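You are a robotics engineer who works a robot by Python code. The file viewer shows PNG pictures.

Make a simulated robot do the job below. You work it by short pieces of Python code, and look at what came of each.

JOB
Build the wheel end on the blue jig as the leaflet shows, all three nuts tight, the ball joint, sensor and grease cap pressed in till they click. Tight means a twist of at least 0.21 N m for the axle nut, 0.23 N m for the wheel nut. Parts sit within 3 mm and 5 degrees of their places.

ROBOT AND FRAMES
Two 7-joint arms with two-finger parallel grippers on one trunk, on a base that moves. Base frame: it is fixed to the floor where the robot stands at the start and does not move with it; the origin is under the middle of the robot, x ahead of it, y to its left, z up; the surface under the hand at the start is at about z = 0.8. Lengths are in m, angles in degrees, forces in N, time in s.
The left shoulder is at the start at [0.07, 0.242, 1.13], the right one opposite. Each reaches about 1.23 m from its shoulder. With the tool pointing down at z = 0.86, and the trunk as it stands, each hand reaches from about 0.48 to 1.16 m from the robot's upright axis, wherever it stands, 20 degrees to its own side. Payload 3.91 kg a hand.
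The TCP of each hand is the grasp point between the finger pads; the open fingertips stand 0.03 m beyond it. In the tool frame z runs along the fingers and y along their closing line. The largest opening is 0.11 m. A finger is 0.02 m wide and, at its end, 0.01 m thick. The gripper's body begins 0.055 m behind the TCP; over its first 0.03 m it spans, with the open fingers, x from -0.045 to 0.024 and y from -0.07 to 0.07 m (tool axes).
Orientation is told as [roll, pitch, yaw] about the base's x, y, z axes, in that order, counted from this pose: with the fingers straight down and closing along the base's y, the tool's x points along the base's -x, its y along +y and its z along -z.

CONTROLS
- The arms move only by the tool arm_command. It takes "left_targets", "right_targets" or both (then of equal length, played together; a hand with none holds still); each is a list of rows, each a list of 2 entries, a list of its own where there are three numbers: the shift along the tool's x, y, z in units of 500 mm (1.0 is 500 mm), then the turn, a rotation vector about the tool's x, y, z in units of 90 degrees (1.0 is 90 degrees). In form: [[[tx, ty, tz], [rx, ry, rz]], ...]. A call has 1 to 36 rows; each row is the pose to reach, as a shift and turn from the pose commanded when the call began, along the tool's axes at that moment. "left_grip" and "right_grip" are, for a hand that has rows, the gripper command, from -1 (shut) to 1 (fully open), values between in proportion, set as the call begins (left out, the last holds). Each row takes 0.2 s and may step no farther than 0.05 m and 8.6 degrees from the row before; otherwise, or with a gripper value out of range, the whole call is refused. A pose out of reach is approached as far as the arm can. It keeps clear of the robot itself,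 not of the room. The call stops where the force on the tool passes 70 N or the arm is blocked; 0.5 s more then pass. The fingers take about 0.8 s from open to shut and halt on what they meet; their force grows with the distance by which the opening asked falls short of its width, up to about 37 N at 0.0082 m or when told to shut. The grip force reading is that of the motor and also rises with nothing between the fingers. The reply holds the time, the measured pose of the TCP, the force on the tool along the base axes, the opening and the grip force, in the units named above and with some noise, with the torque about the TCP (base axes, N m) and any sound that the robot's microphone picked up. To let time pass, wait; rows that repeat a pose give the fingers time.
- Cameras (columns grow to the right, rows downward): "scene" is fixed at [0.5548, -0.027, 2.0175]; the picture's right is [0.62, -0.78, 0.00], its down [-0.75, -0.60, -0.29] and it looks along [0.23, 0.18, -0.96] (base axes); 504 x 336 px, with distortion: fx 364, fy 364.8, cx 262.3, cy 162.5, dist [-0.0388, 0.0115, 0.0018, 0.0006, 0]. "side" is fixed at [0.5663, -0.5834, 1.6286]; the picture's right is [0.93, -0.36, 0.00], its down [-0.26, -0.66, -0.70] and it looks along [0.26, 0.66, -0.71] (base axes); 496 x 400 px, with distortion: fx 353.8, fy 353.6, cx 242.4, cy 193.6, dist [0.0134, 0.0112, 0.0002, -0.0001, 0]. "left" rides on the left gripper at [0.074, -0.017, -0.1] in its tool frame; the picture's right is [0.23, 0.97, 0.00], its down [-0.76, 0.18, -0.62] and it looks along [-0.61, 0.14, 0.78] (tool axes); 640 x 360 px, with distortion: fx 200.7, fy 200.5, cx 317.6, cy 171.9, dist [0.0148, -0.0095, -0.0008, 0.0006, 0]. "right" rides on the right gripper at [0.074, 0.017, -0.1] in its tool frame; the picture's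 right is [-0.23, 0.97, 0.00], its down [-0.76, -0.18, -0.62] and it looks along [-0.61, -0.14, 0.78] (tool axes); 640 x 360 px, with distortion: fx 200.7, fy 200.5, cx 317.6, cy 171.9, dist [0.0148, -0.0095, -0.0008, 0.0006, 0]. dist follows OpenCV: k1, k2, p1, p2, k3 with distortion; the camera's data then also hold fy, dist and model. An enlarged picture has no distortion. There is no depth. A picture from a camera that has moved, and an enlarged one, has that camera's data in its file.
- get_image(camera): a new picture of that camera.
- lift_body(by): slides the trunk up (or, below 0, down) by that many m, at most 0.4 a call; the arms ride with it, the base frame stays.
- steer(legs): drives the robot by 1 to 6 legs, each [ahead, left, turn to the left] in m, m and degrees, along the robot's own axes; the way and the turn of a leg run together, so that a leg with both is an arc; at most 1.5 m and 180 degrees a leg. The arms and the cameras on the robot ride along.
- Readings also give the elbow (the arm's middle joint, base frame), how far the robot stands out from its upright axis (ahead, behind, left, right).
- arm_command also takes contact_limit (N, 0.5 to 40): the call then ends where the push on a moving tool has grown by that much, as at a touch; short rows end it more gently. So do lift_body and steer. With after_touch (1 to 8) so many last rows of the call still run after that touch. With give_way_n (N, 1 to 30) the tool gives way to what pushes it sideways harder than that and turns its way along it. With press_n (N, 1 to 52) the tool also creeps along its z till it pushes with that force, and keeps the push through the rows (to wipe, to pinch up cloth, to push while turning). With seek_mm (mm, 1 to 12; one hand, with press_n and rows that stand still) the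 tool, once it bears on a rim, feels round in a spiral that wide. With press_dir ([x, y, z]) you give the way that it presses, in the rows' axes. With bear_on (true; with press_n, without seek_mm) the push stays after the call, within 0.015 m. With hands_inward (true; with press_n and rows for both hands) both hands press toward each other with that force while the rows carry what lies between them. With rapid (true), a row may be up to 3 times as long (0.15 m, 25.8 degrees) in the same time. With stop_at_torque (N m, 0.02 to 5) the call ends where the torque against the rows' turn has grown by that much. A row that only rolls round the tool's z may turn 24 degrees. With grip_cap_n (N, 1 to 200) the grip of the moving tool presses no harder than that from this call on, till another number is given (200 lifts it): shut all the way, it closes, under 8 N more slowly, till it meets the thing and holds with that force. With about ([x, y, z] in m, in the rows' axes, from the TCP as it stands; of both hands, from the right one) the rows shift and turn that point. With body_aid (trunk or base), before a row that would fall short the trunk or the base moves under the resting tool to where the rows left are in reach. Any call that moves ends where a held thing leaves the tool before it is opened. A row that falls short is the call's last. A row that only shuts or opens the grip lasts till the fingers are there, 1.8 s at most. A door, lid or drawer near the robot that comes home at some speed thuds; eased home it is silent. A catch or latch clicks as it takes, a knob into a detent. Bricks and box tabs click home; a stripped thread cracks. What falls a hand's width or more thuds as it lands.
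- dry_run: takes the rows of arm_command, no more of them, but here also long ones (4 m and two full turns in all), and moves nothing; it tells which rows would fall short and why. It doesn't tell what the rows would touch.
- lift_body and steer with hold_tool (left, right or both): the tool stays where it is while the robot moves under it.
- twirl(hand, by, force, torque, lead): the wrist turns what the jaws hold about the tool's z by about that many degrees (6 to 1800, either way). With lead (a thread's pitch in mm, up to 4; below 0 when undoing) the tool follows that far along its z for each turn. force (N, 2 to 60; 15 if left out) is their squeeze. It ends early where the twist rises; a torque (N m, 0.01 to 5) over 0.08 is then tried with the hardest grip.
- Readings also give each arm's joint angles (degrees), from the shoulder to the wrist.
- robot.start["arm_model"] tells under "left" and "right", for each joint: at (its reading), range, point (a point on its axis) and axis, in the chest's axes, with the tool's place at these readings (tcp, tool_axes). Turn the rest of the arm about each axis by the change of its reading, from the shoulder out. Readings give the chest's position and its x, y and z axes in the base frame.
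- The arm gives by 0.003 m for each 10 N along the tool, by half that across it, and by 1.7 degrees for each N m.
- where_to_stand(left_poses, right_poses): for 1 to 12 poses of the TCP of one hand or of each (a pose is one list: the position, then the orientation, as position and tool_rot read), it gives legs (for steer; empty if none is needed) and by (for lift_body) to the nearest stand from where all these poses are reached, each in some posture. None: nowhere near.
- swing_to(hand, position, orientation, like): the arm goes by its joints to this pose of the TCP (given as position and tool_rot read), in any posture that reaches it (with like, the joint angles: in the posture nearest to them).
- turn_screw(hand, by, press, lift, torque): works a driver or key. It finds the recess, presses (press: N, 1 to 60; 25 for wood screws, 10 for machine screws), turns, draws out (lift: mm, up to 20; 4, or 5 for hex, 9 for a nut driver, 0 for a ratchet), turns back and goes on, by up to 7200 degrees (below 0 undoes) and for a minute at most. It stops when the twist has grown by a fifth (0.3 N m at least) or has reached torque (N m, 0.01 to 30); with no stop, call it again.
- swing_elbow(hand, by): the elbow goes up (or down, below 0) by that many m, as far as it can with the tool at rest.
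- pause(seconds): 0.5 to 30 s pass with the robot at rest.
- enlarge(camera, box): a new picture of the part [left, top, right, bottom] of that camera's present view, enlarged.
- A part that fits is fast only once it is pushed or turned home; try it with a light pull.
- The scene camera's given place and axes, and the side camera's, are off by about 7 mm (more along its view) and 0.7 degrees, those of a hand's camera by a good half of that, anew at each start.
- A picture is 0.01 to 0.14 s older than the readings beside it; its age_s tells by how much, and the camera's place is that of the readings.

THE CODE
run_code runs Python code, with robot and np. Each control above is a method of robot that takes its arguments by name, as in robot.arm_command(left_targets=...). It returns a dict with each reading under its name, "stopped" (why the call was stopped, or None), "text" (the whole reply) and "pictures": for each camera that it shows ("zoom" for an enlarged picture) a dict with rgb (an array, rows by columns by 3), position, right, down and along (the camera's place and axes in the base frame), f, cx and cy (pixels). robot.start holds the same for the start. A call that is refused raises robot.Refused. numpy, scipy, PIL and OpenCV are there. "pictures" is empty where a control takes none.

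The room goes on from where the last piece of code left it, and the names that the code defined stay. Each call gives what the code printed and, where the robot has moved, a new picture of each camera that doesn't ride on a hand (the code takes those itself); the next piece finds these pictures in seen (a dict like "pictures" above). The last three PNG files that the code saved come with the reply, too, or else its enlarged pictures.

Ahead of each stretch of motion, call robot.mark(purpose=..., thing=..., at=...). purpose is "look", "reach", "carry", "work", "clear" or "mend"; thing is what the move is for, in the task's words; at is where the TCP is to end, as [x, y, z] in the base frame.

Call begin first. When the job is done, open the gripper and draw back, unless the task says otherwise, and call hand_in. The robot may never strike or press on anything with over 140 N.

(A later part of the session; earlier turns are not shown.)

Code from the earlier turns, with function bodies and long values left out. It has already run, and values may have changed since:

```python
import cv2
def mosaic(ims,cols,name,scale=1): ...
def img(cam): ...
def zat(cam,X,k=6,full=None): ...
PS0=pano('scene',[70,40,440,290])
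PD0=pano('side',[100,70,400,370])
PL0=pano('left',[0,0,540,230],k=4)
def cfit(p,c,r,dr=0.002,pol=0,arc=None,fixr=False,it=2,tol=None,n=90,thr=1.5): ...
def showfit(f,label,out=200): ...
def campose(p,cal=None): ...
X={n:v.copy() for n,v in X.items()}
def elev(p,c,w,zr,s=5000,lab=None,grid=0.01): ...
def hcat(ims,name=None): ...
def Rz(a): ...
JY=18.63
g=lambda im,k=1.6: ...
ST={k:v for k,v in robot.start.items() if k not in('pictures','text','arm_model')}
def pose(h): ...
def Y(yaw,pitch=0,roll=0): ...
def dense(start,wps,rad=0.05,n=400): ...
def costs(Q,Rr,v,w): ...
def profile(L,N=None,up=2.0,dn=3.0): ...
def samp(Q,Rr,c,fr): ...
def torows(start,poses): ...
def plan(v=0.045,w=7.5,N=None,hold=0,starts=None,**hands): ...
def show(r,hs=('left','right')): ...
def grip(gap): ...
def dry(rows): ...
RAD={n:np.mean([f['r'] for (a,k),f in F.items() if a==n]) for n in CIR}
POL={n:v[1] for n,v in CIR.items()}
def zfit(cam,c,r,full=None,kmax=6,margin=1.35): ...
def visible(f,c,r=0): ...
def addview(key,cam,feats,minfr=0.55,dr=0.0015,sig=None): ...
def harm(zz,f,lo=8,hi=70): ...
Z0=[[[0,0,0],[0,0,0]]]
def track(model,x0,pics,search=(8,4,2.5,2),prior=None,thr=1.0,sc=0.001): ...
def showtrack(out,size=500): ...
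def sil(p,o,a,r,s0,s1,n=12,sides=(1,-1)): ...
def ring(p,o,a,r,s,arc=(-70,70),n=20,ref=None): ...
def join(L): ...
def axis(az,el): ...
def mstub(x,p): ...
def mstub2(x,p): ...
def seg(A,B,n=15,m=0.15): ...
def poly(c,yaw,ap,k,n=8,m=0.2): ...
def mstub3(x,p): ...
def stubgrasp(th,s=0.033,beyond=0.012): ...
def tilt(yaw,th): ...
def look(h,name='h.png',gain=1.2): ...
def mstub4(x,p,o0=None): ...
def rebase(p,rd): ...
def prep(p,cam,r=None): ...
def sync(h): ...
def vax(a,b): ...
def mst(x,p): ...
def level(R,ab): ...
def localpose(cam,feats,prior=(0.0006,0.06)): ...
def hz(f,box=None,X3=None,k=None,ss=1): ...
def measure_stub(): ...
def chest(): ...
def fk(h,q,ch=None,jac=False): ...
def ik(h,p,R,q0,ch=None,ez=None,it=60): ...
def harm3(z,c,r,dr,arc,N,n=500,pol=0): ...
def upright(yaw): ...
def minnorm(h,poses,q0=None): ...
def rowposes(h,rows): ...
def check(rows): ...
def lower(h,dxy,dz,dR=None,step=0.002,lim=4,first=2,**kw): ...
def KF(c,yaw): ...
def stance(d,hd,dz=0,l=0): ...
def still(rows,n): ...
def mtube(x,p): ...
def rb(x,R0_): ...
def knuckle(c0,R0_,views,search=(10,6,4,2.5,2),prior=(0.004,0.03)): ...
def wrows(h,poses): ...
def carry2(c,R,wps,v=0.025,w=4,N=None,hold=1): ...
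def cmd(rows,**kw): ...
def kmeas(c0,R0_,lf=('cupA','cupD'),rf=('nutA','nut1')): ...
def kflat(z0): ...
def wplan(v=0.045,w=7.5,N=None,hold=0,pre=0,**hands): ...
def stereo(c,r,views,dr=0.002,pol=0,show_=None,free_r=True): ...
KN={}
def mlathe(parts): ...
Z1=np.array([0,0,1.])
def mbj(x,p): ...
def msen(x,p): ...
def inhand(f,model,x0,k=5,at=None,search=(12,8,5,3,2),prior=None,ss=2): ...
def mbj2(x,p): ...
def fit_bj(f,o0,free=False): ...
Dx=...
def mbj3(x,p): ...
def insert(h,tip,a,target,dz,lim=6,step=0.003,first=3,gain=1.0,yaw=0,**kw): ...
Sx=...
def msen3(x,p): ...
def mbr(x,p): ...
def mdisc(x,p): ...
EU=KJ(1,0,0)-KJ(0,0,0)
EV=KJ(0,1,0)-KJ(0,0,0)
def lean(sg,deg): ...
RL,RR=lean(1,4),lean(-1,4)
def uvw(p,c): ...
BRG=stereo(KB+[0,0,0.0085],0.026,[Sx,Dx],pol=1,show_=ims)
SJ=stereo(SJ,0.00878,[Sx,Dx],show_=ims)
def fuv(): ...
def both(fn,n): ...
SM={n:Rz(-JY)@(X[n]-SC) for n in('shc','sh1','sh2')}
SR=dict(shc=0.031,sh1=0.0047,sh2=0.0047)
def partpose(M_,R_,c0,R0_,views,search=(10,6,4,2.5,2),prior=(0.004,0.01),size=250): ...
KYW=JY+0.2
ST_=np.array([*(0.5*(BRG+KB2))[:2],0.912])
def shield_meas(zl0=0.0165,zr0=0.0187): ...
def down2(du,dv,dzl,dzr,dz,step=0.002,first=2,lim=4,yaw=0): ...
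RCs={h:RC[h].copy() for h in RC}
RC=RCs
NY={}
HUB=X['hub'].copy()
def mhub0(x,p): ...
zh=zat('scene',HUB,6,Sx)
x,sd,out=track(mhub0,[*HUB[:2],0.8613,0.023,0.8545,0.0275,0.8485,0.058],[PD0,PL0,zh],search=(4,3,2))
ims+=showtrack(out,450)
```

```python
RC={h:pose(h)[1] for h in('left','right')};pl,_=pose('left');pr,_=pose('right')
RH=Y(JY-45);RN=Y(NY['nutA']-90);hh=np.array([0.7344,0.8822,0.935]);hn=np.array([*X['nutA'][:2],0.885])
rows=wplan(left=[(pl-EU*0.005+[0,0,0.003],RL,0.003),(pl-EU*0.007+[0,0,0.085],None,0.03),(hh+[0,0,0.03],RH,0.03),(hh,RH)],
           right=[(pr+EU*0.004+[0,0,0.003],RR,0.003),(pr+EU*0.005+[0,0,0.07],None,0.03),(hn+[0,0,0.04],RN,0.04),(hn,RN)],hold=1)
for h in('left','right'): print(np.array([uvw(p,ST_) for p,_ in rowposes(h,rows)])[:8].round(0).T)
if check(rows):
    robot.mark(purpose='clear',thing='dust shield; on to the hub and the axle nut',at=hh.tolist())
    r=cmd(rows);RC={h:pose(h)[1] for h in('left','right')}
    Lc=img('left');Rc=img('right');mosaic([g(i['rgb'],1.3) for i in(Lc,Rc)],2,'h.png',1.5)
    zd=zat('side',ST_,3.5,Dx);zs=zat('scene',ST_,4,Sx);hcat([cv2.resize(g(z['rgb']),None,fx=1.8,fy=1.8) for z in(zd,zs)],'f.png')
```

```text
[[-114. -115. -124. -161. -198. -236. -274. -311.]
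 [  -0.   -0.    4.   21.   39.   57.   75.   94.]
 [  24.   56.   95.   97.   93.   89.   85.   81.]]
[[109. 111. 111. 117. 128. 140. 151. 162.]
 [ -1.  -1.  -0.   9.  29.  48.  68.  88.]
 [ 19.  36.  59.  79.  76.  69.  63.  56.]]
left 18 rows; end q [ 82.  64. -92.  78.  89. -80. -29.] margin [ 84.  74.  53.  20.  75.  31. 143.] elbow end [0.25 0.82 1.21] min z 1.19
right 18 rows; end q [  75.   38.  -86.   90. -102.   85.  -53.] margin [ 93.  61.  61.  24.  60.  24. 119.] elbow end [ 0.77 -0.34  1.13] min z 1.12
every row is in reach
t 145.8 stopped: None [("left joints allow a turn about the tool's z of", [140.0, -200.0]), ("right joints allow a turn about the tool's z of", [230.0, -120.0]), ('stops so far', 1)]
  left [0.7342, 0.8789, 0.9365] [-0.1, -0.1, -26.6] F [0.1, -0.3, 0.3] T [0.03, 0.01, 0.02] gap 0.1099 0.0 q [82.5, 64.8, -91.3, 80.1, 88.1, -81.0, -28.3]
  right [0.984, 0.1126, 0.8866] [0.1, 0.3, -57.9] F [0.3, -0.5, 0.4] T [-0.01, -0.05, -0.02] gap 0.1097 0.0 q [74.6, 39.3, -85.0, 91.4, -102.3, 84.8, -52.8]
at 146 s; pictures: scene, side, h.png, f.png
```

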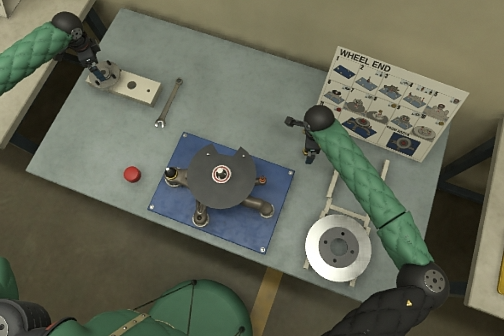

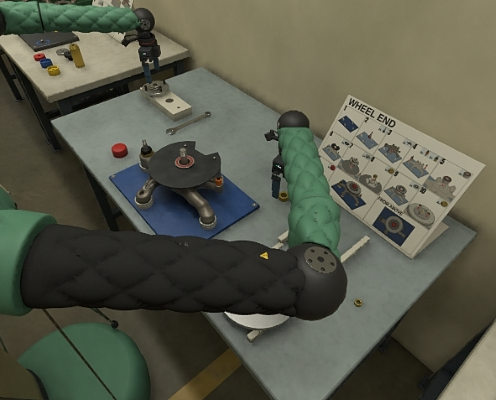

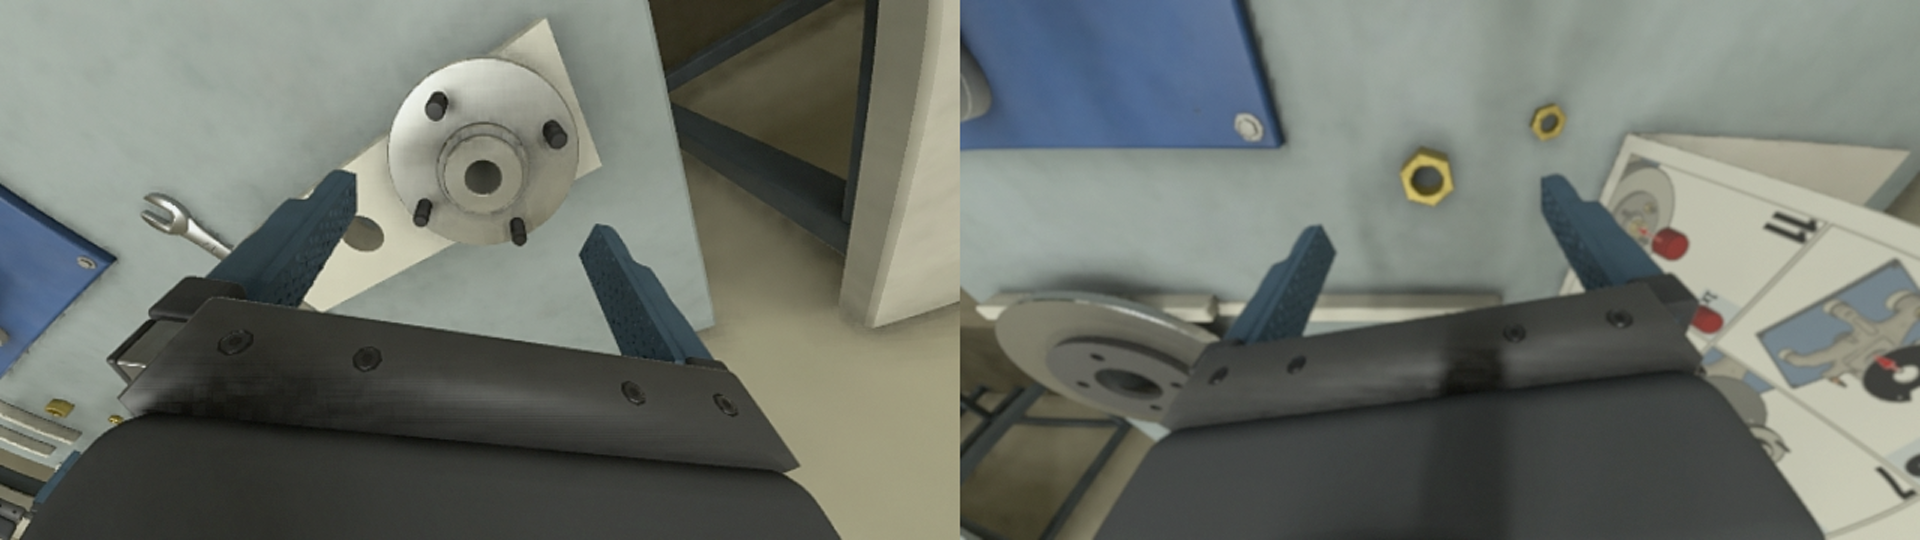

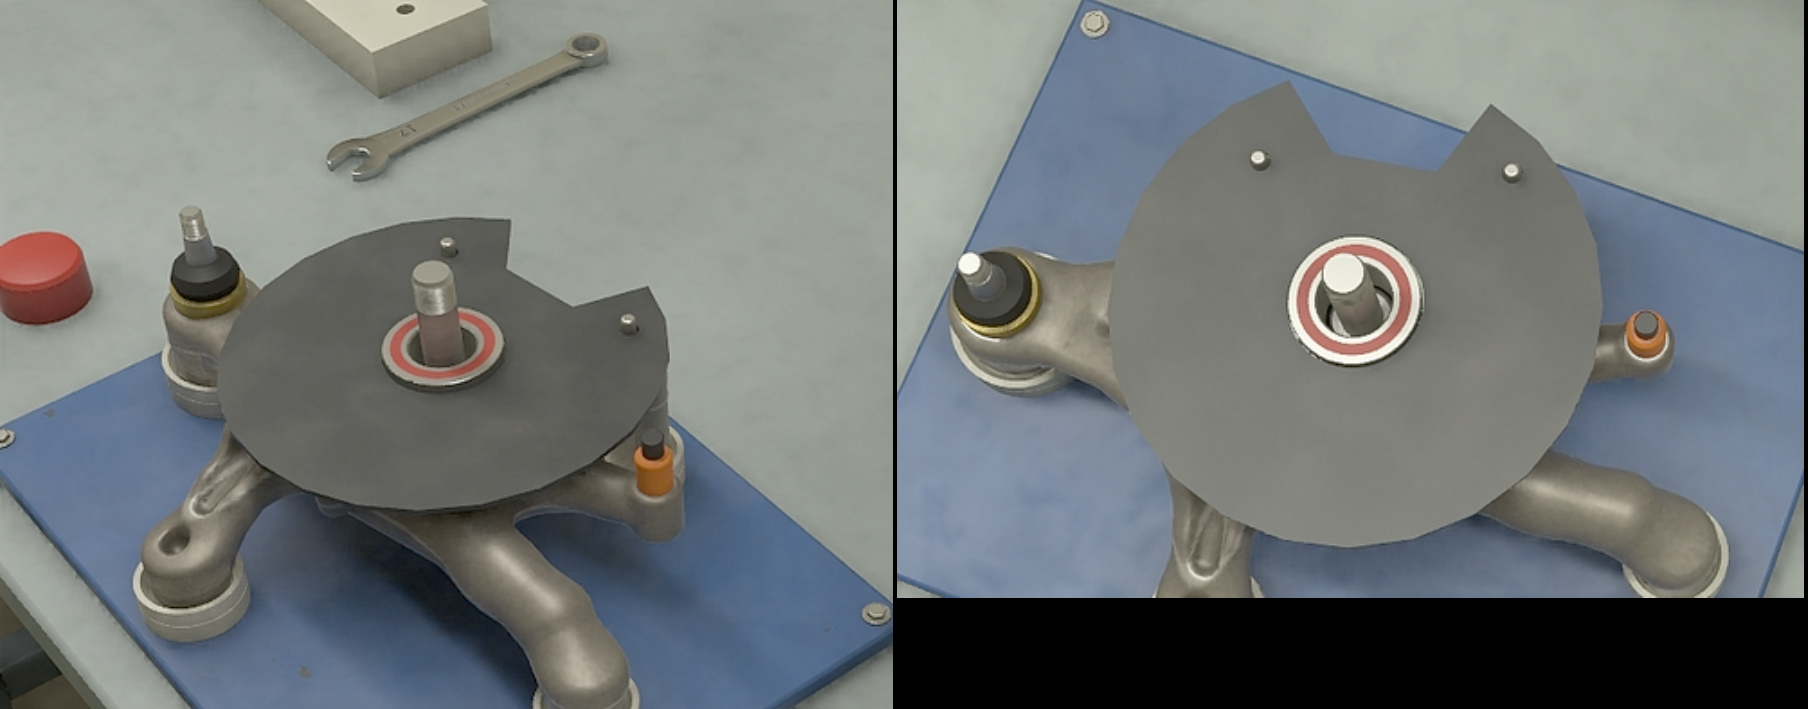

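```python
zh=zfit('left',HUB-[0,0,0.005],0.048,Lc);zh['ss']=1.5
def mhub1(x,p):
    o=np.array([x[0],x[1],0]);zb,rb_,zp,rp,zf,rf=x[2:8];d=np.r_[x[8:10],0]*(p is zh)
    a=(-15,45) if p['cam']=='side' else (-45,45)
    L=[ring(p,o,Z1,rp,zf,a,16),ring(p,o,Z1,rf-0.0006,zf,(150,210) if p is not zh else (120,240),20),ring(p,o,Z1,rb_-0.0006,zb,(120,240),14)]
    if p is zh: L+=[ring(p,o,Z1,rb_,zp,a,16),ring(p,o,Z1,rp-0.0006,zp,(100,125),6),ring(p,o,Z1,rp-0.0006,zp,(-125,-100),6)]
    P,T=join(L);return P+d,T
x,sd,out=track(mhub1,[0.7344,0.8822,0.862,0.0225,0.855,0.028,0.849,0.058,0,0],[PD0,PL0,zh],search=(5,4,3,2));print(x,sd)
ims=showtrack(out,450);hcat(ims+[elev(zh,[x[0]+x[8],x[1]+x[9],0],0.035,(0.78,0.93),4000)],'f.png')
z=zfit('right',X['nutA'],0.02,Rc);z['ss']=1.5
xn,sd,out=track(lambda x,p:poly([x[0],x[1],X['nutA'][2]],x[2],x[3],6,8),[*X['nutA'][:2],np.radians(NY['nutA']),0.0147],[z],search=(10,6,4,2));print(xn,np.degrees(xn[2]))
hcat([cv2.resize(g(zh['rgb'],1.1),None,fx=2,fy=2)]+showtrack(out,500),'h.png');
```

```text
[ 0.7342  0.8817  0.8624  0.0225  0.8551  0.0282  0.85    0.0575  0.0006 -0.    ] [0.0002 0.0004 0.0003 0.0002 0.0012 0.0003 0.0003 0.0003 0.0002 0.0005]
[0.9813 0.1135 0.5582 0.0145] 31.98097261139577
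at 146 s; pictures: f.png, h.png
```

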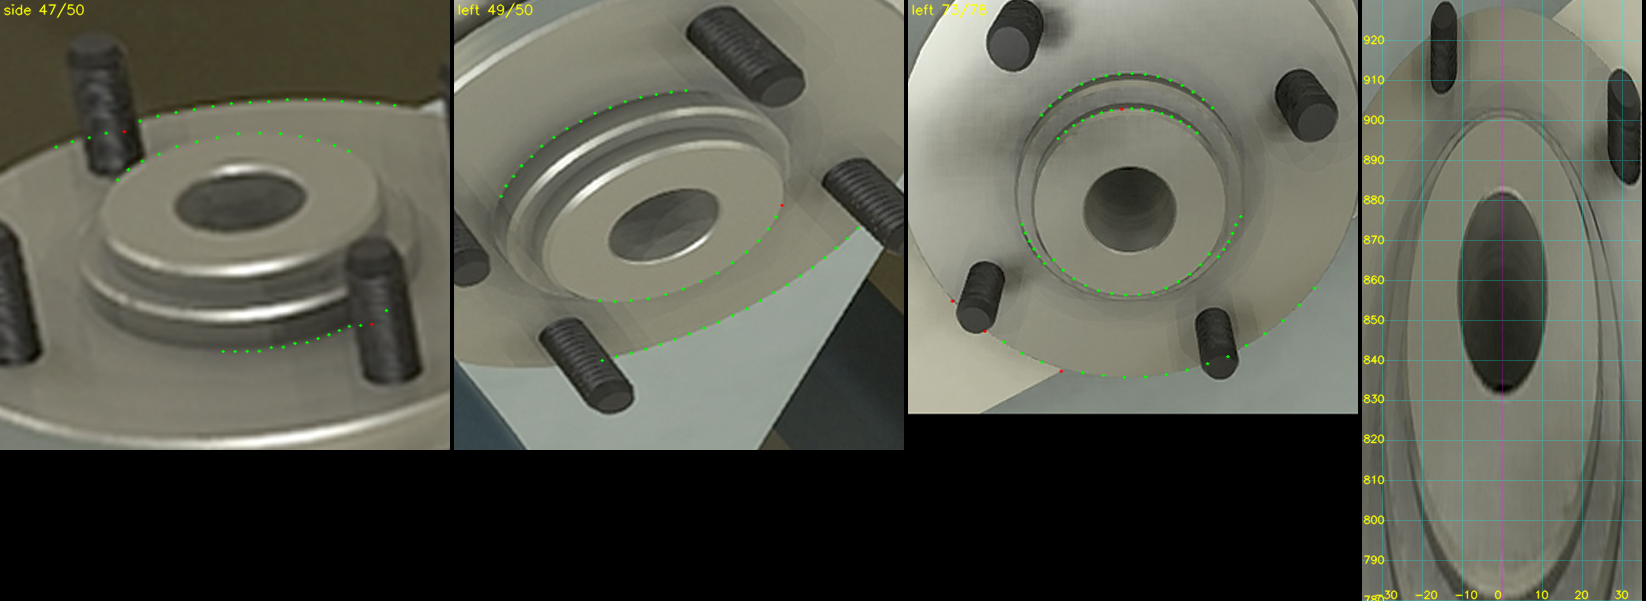

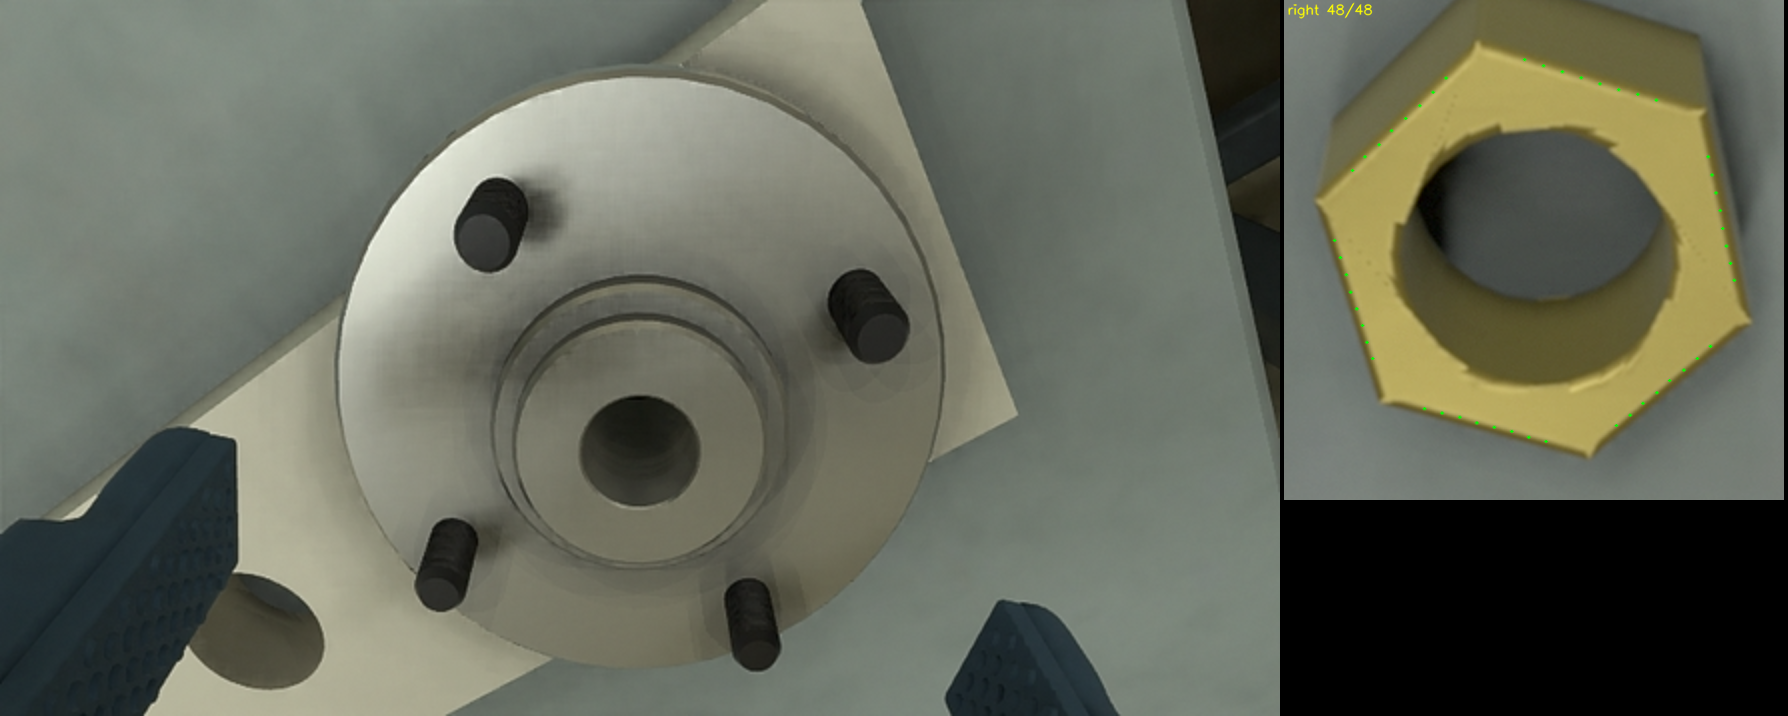

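```python
gh=np.array([0.7348,0.8817,0.8835]);gn=np.array([xn[0],xn[1],0.832]);RN=Y(-58)
rows=wplan(left=[(gh+[0,0,0.03],RH,0.01),(gh,RH)],right=[(gn+[0,0,0.03],RN,0.01),(gn,RN)],v=0.016,hold=1)
robot.mark(purpose='reach',thing='hub and axle nut',at=gh.tolist())
r=cmd(rows,left_grip=grip(0.067),right_grip=grip(0.042));RC={h:pose(h)[1] for h in('left','right')}
Lc=img('left');Rc=img('right')
def mhub(x,p,R0_=None):
    o=x[:3];a=vax(x[3],x[4]);yw=x[5];e1=np.array([np.cos(yw),np.sin(yw),0]);e1-=a*(a@e1);e2=np.cross(a,e1)
    L=[ring(p,o,a,0.0282,-0.0124,(-45,45),16),ring(p,o,a,0.0569,-0.0124,(-35,35),20),ring(p,o,a,0.0219,0,(130,230),16),ring(p,o,a,0.0112,0,(-180,170),24)]
    for k in range(4):
        c=o+0.045*(np.cos(k*np.pi/2)*e1+np.sin(k*np.pi/2)*e2)
        if (c-o)@(campose(p)[1]-o)>0.0005 or p['cam']!='left': L.append(sil(p,c,a,0.005,-0.008,0.004,6))
    return join(L) if True else None
def hubfit(f,o0,yw=JY,show_=True,search=(10,7,4,3,2)):
    z=hz(f,[200,50,440,215],ss=1.3)
    def m(x,p):
        o=x[:3];a=vax(x[3],x[4]);e1=np.array([np.cos(x[5]),np.sin(x[5]),0]);e1-=a*(a@e1);e2=np.cross(a,e1)
        L=[ring(p,o,a,0.0282,-0.0124,(-45,45),16),ring(p,o,a,0.0569,-0.0124,(-20,20),16),ring(p,o,a,0.0219,0,(130,230),16),ring(p,o,a,0.0112,0,(-180,170),24)]
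        for k in range(4): L.append(sil(p,o+0.045*(np.cos(k*np.pi/2)*e1+np.sin(k*np.pi/2)*e2),a,0.005,-0.008,0.004,6))
        return join(L)
    x,sd,out=track(m,[*o0,0,0,np.radians(yw)],[z],search=search,prior=np.array([.002,.002,.002,.01,.01,.03]))
    pt,Rt=pose('left');print('hub',x[:3],np.round(np.degrees(x[3:]),2),'in hand',Rt.T@(x[:3]-pt),'sd',np.round(sd*1000,2),out[0][2].sum());return x,out
x,out=hubfit(Lc,np.array([0.7348,0.8817,0.8624]))
z=zfit('right',X['nutA'],0.022,Rc);z['ss']=1.5
xn2,sd,o2=track(lambda x,p:poly([x[0],x[1],X['nutA'][2]],x[2],x[3],6,8),xn,[z],search=(10,6,4,2));pt,Rt=pose('right');print(xn2,np.degrees(xn2[2]),Rt.T@(np.r_[xn2[:2],0.8146]-pt))
hcat(showtrack(out,700)+showtrack(o2,400),'f.png');
```

```text
t 147.3 stopped: None [("left joints allow a turn about the tool's z of", [140.0, -200.0]), ("right joints allow a turn about the tool's z of", [230.0, -120.0]), ('stops so far', 1)]
  left [0.734, 0.8822, 0.8821] [0.1, -0.2, -26.0] F [0.2, -0.6, 0.5] T [-0.02, -0.01, 0.0] gap 0.0671 0.0 q [79.1, 63.7, -92.3, 78.0, 87.5, -76.3, -28.5]
  right [0.981, 0.113, 0.832] [0.2, -0.3, -57.8] F [0.8, -0.3, -0.7] T [-0.01, 0.0, -0.03] gap 0.0422 0.0 q [71.5, 38.2, -86.6, 89.6, -105.2, 81.6, -52.9]
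hub [0.7339 0.8812 0.863 ] [-0.13  0.01 18.58] in hand [-0.0003 -0.001   0.0191] sd [0.04 0.04 0.14 5.87 6.09 1.61] 114
[0.9831 0.1123 0.559  0.0145] 32.02944969684313 [-0.0016  0.0013  0.0174]
at 147 s; pictures: scene, side, f.png
```

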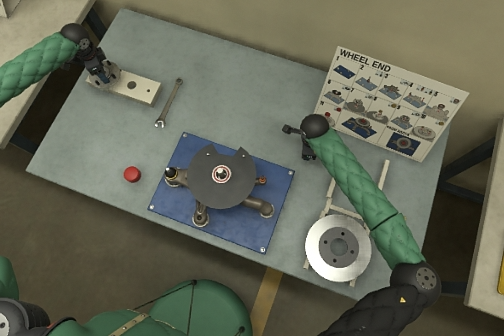

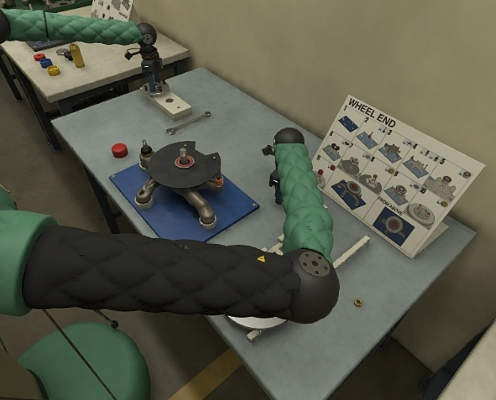

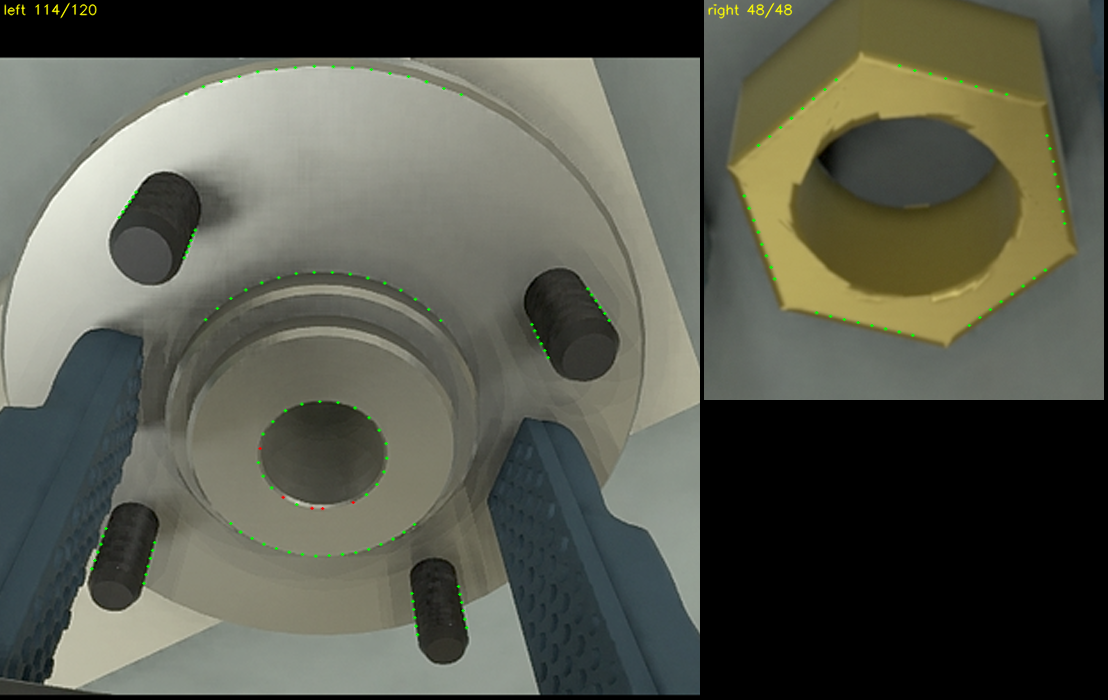

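```python
pl,Rl=pose('left');pr,Rr=pose('right')
rows=wplan(left=[(pl+Rl@np.array([-0.0003,-0.001,0.001]),Rl)],right=[(pr+Rr@np.array([-0.0016,0.0013,0.0012]),Rr)],N=1,hold=1)
r=cmd(rows)
r=cmd({'left_targets':Z0,'right_targets':Z0},left_grip=-1,right_grip=-1)
Lc=img('left');pt,Rt=pose('left');x0,out=hubfit(Lc,np.array([*pt[:2],0.863]));oh=Rt.T@(x0[:3]-pt)
robot.mark(purpose='carry',thing='hub',at=[*SJ[:2],0.96])
r=cmd(wplan(left=[(pt+[0,0,0.012],Rt)],N=4,hold=3))
Lc=img('left');pt,Rt=pose('left');x1,out=hubfit(Lc,pt+Rt@oh);hcat(showtrack(out,700),'f.png');
```

```text
t 147.8 stopped: None [("left joints allow a turn about the tool's z of", [140.0, -200.0]), ("right joints allow a turn about the tool's z of", [230.0, -120.0]), ('stops so far', 1)]
  left [0.7334, 0.8813, 0.8811] [0.2, -0.2, -26.0] F [0.6, -0.3, 0.2] T [-0.02, 0.01, 0.0] gap 0.0671 0.0 q [79.0, 63.8, -92.3, 78.1, 87.4, -76.3, -28.4]
  right [0.9826, 0.1127, 0.83] [0.2, -0.3, -57.8] F [-0.6, 0.3, 0.8] T [-0.02, 0.0, -0.01] gap 0.0422 0.0 q [71.5, 38.2, -86.6, 89.3, -105.1, 81.5, -53.2]
t 148.9 stopped: None [('left_mean force', [0.19, -0.78, 0.27]), ('right_mean force', [0.11, -0.15, 0.5]), ("left joints allow a turn about the tool's z of", [140.0, -200.0]), ("right joints allow a turn about the tool's z of", [230.0, -120.0]), ('stops so far', 1)]
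  left [0.7338, 0.8809, 0.8807] [0.0, 0.0, -26.2] F [1.5, -2.7, 0.0] T [0.14, -0.03, -0.03] gap 0.0541 37.3 q [79.0, 63.6, -92.3, 77.9, 87.5, -76.6, -28.6]
  right [0.9838, 0.1127, 0.83] [0.1, -0.4, -57.9] F [-0.4, -0.3, 1.0] T [0.01, 0.01, 0.01] gap 0.0293 37.1 q [71.6, 38.1, -86.6, 89.2, -105.1, 81.6, -53.2]
hub [0.7333 0.8811 0.8621] [-0.18  0.12 18.56] in hand [ 0.0005 -0.0001  0.0186] sd [0.05 0.04 0.14 6.23 6.09 1.61] 104
t 150.4 stopped: None [('left_mean force', [0.27, -0.49, -11.81]), ('right_mean force', [-0.24, -0.03, 1.24]), ("left joints allow a turn about the tool's z of", [140.0, -200.0]), ('stops so far', 1)]
  left [0.7343, 0.8821, 0.8935] [-0.1, -0.1, -26.2] F [1.0, -0.4, -12.5] T [0.01, 0.0, 0.02] gap 0.0541 37.2 q [79.6, 64.0, -91.7, 78.6, 87.5, -77.7, -28.3]
hub [0.7339 0.8822 0.8748] [-0.3   0.23 18.52] in hand [ 0.0005 -0.0001  0.0187] sd [0.05 0.05 0.14 6.62 6.8  1.68] 104
at 150 s; pictures: scene, side, f.png
```

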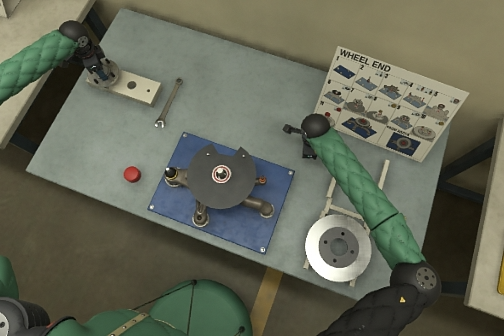

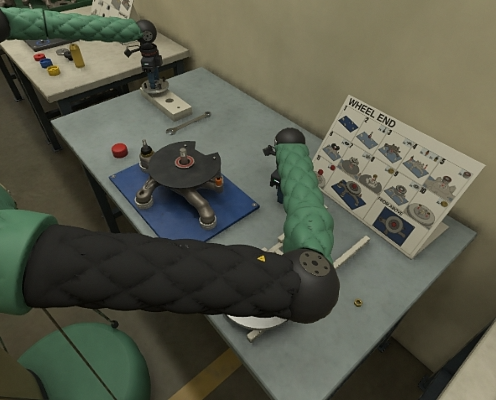

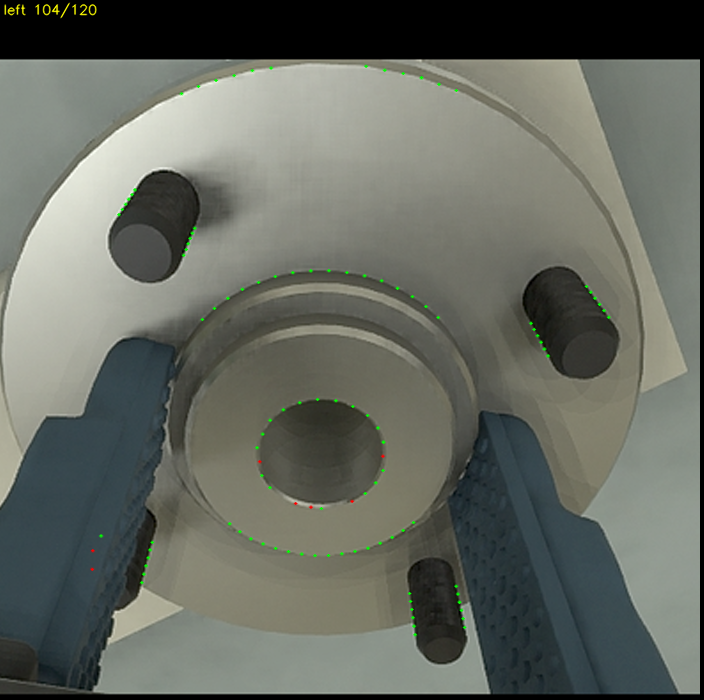

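```python
pt,Rt=pose('left')
r=cmd(wplan(left=[(pt+[0,0,0.03],Rt)],N=1,hold=1))
Lc=img('left');pt,Rt=pose('left');x1,out=hubfit(Lc,pt+Rt@oh)
zd=zat('side',pt-[0,0,0.05],6,Dx);hcat(showtrack(out,500)+[cv2.resize(g(zd['rgb']),None,fx=2,fy=2),elev(zd,x1[:3],0.07,(0.8,0.93),5000)],'f.png');
```

```text
t 151.2 stopped: None [("left joints allow a turn about the tool's z of", [140.0, -200.0]), ('stops so far', 1)]
  left [0.7359, 0.8817, 0.9243] [-0.2, -0.1, -26.2] F [0.3, -0.2, -12.3] T [-0.03, -0.01, 0.02] gap 0.0541 36.7 q [81.0, 64.5, -90.5, 79.4, 87.6, -80.3, -28.1]
hub [0.7355 0.8818 0.9057] [-0.03  0.15 18.52] in hand [ 0.0005 -0.      0.0186] sd [0.05 0.05 0.13 5.6  6.29 1.68] 102
at 151 s; pictures: scene, side
```

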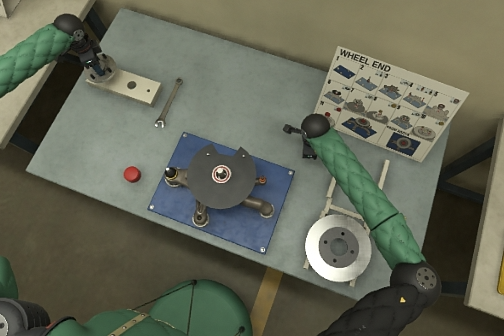

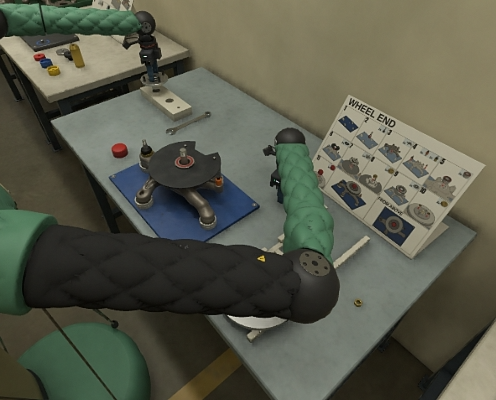

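View /workdir/runs/start0/f.png

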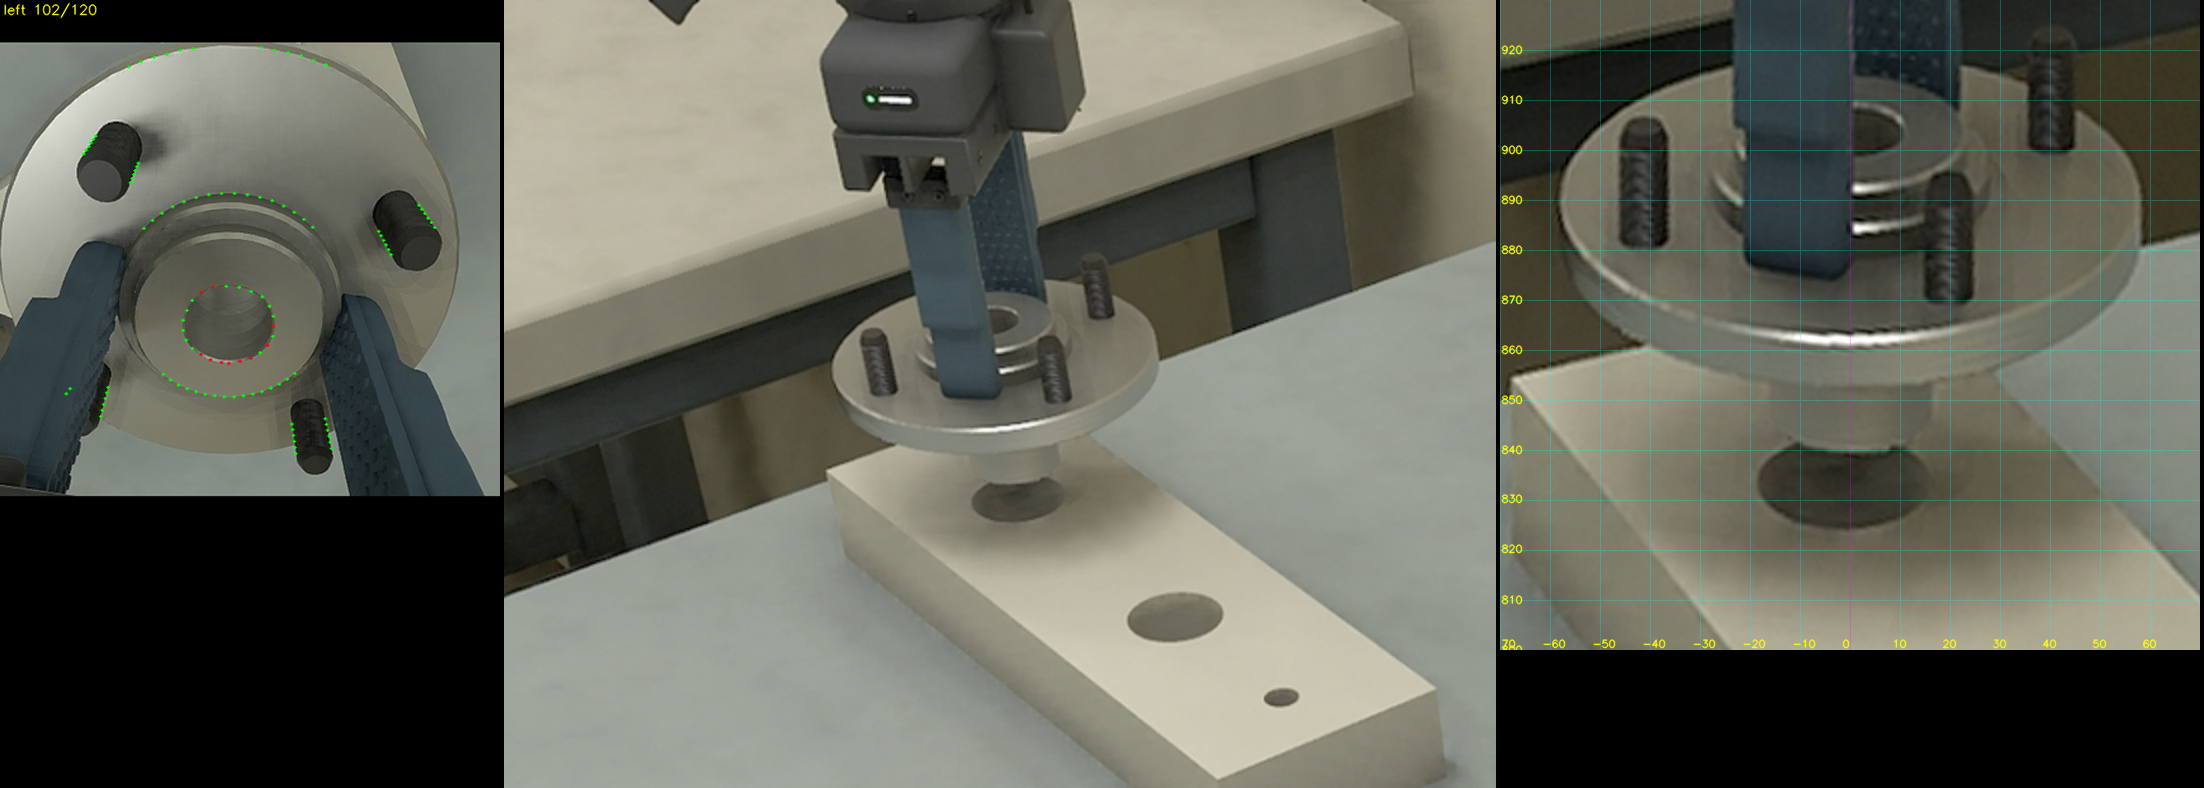

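```python
RC['left']=pose('left')[1];pt,Rt=pose('left');oh=Rt.T@(x1[:3]-pt);RH=Y(ST['left_tool_rot'][2]+JY-np.degrees(x1[5]))
t1=np.array([*SJ[:2],0.9639+0.009+0.0575])-RH@oh
rows=wplan(left=[(pt+[0,-0.01,0.04],None,0.03),(np.array([0.72,0.52,t1[2]+0.012]),None,0.1),(t1+[0,0.03,0.012],RH,0.025),(t1,RH)],v=0.028,hold=1)
if check(rows):
    r=cmd(rows);RC['left']=pose('left')[1];Lc=look('left');print(t1)
    pt,Rt=pose('left');x1,out=hubfit(Lc,pt+Rt@oh)
    zd=zat('side',pt-[0,0,0.07],5,Dx);zs=zat('scene',pt-[0,0,0.05],5,Sx);hcat([cv2.resize(g(z['rgb']),None,fx=1.8,fy=1.8) for z in(zd,zs)],'f.png')
```

```text
left 27 rows; end q [ 88.  37. -89. 120.  89. -91.  40.] margin [ 81.  60.  57.  24.  74.  24. 132.] elbow end [0.47 0.71 1.23] min z 1.2
every row is in reach
t 157.8 stopped: None [("left joints allow a turn about the tool's z of", [210.0, -130.0]), ('stops so far', 1)]
  left [0.7098, 0.2649, 1.044] [0.4, -0.1, -26.0] F [0.0, 0.5, -10.7] T [-0.02, 0.01, -0.01] gap 0.0541 37.2 q [89.9, 36.8, -90.1, 121.5, 88.8, -89.9, 41.5]
left cam pose [0.7098 0.2649 1.044 ] [  0.4296  -0.1318 -25.9892]
[0.7098 0.2653 1.049 ]
hub [0.7095 0.2652 1.0254] [-0.23 -0.1  18.64] in hand [ 0.0004 -0.      0.0186] sd [0.05 0.05 0.14 6.48 6.38 1.81] 106
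at 158 s; pictures: scene, side, h.png, f.png
```

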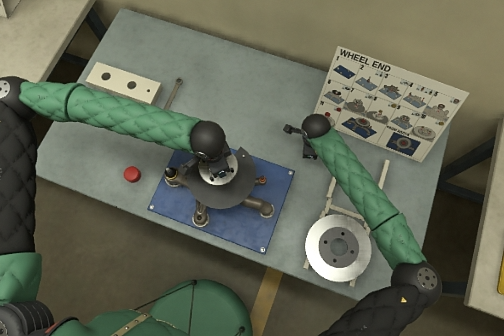

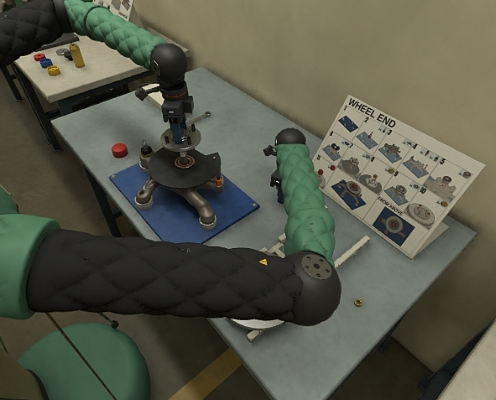

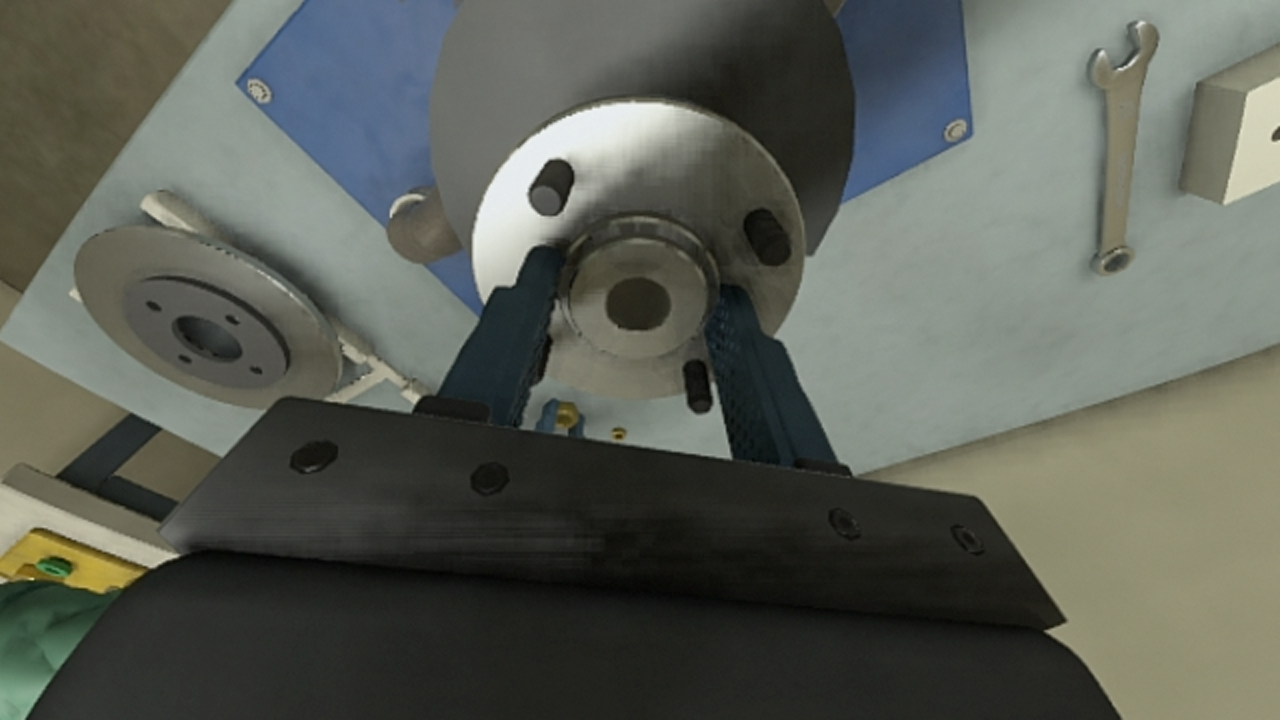

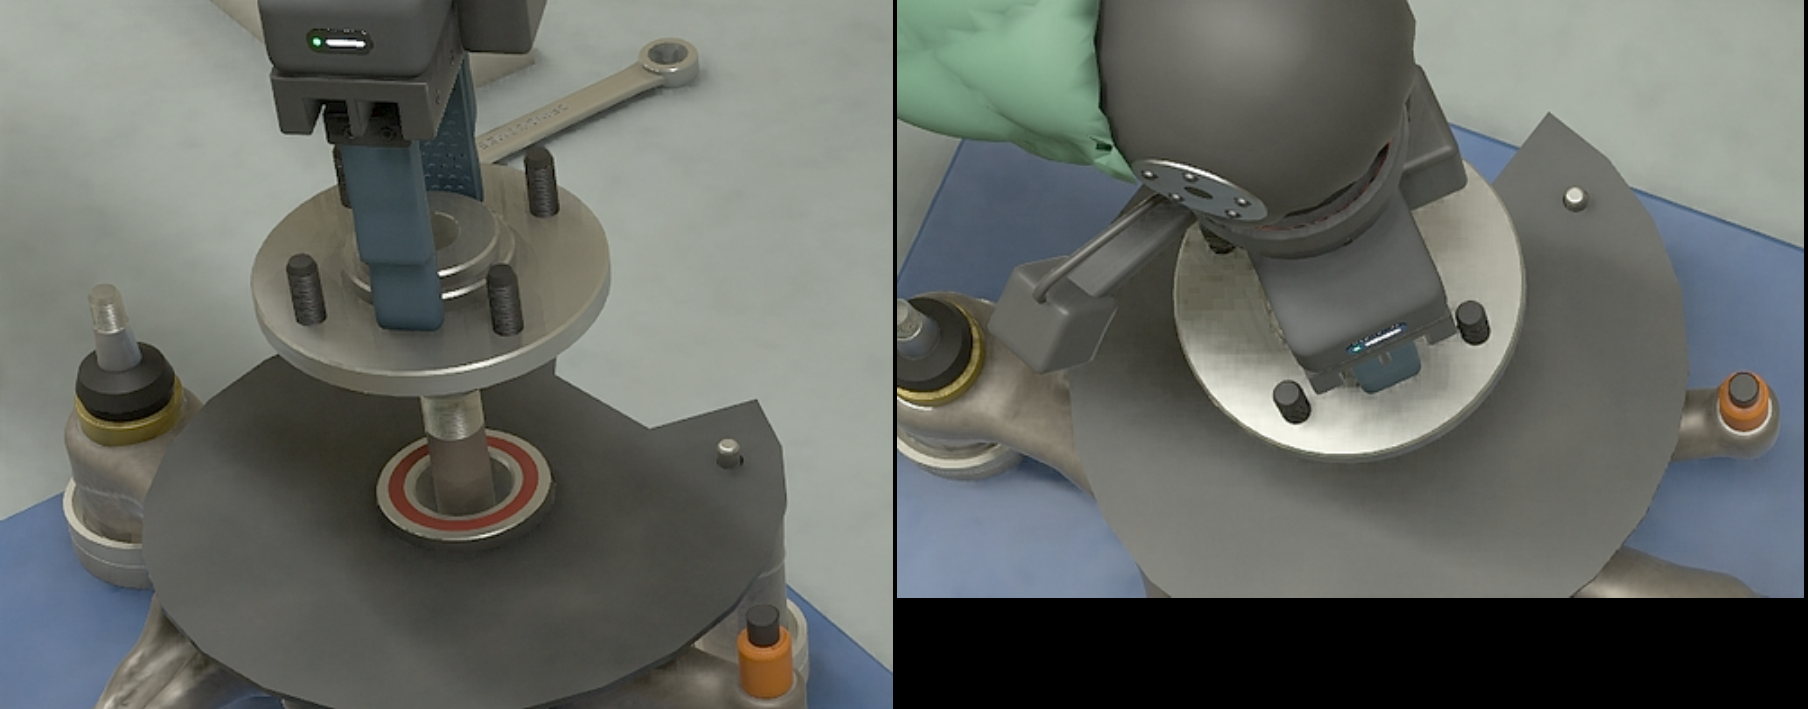

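```python
def hubfix(o0,a0=(0,0),yw=JY,k=5,studs=True):
    zd=zat('side',o0-[0,0,0.015],k,Dx);zs=zat('scene',o0-[0,0,0.015],k,Sx)
    def m(x,p):
        o=x[:3];a=vax(x[3],x[4]);e1=np.array([np.cos(x[5]),np.sin(x[5]),0]);e1-=a*(a@e1);e2=np.cross(a,e1)
        if p['cam']=='side': L=[ring(p,o,a,x[6],-0.0124,(110,140),8),ring(p,o,a,x[6],-0.0124,(-135,-110),8),ring(p,o,a,x[6],-0.0124-x[7],(-65,65),30),sil(p,o,a,x[6],-0.018,-0.015,3)];ks=(0,2,3)
        else: L=[ring(p,o,a,x[6]-0.0006,-0.0124,(-85,100),50)];ks=(2,3)
        for k_ in ks: L.append(sil(p,o+0.045*(np.cos(k_*np.pi/2)*e1+np.sin(k_*np.pi/2)*e2),a,0.005,-0.008,0.004,6))
        return join(L)
    x,sd,out=track(m,[*o0,*a0,np.radians(yw),0.0577,0.008],[zd,zs],search=(5,4,3,2),prior=np.array([.002,.002,.001,.005,.005,.02,.0004,.0007]))
    print('hub fixed',x[:3],np.round(np.degrees(x[3:6]),2),x[6:],'sd',np.round(sd*1000,2));hcat(showtrack(out,600),'f.png');return x
xh=hubfix(x1[:3],x1[3:5]);tip=xh[:3]-0.0575*vax(xh[3],xh[4]);print('tip-stub',(tip-SJ)*1000,'brg-stub',(BRG-SJ)*1000)
```

```text
hub fixed [0.7093 0.2648 1.0241] [-0.24 -0.11 18.73] [0.0577 0.0086] sd [0.07 0.17 0.31 2.09 3.89 1.88 0.08 0.36]
tip-stub [ 0.2297 -0.4902  2.6854] brg-stub [  0.2782   0.9228 -45.9746]
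at 158 s; pictures: f.png
```

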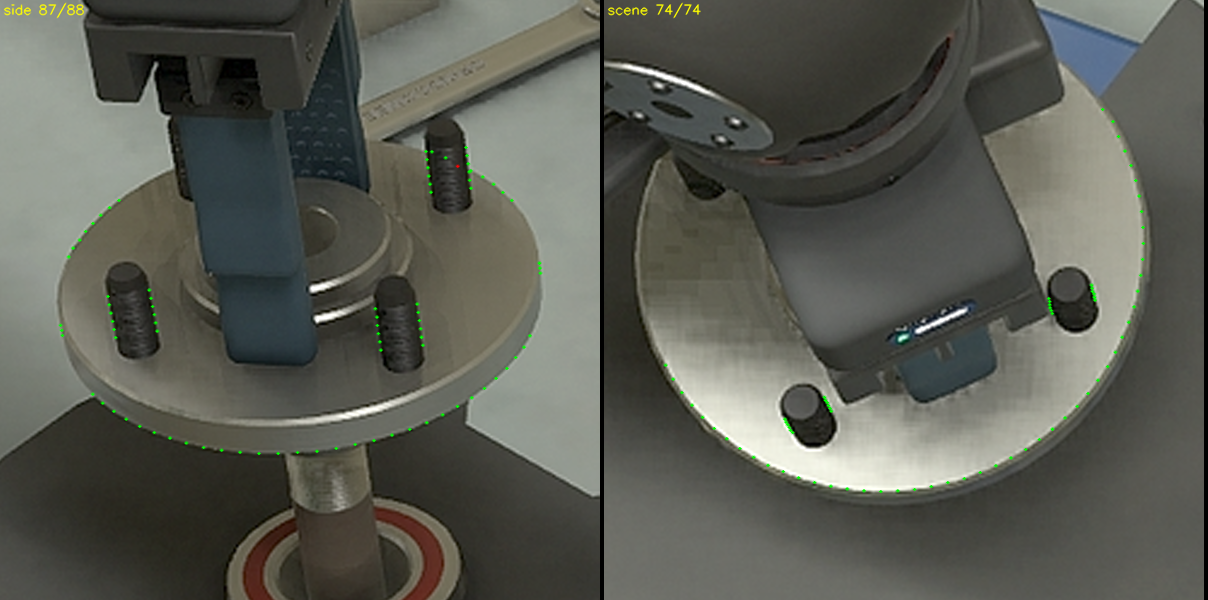

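```python
pt,Rt=pose('left');oh=Rt.T@(xh[:3]-pt)
r=insert('left',tip,vax(xh[3],xh[4]),SJ+[0.0001,0.0003,0],0.083,lim=9,step=0.004,first=1,gain=0.9)
pt,Rt=pose('left');print('boss top',pt+Rt@oh,'expected z',BRG[2]+0.0282)
```

```text
t 161.4 stopped: stopped in row 16 (left hand): the force on the tool changed by as much as was asked; the commanded pose now lies on the row's line, as far along as the tool got [("left joints allow a turn about the tool's z of", [210.0, -130.0]), ('stops so far', 1), ('stopped in row 16 (left hand)', "the force on the tool changed by as much as was asked; the commanded pose now lies on the row's line, as far along as the tool got")]
  left [0.7095, 0.2651, 0.9928] [0.3, 0.3, -26.1] F [0.6, 0.4, -10.7] T [0.02, -0.02, -0.03] gap 0.0541 36.9 q [85.4, 36.7, -92.1, 120.8, 83.6, -88.0, 41.1]
boss top [0.7089 0.2651 0.9729] expected z 0.9461280403801929
at 161 s; pictures: scene, side
```

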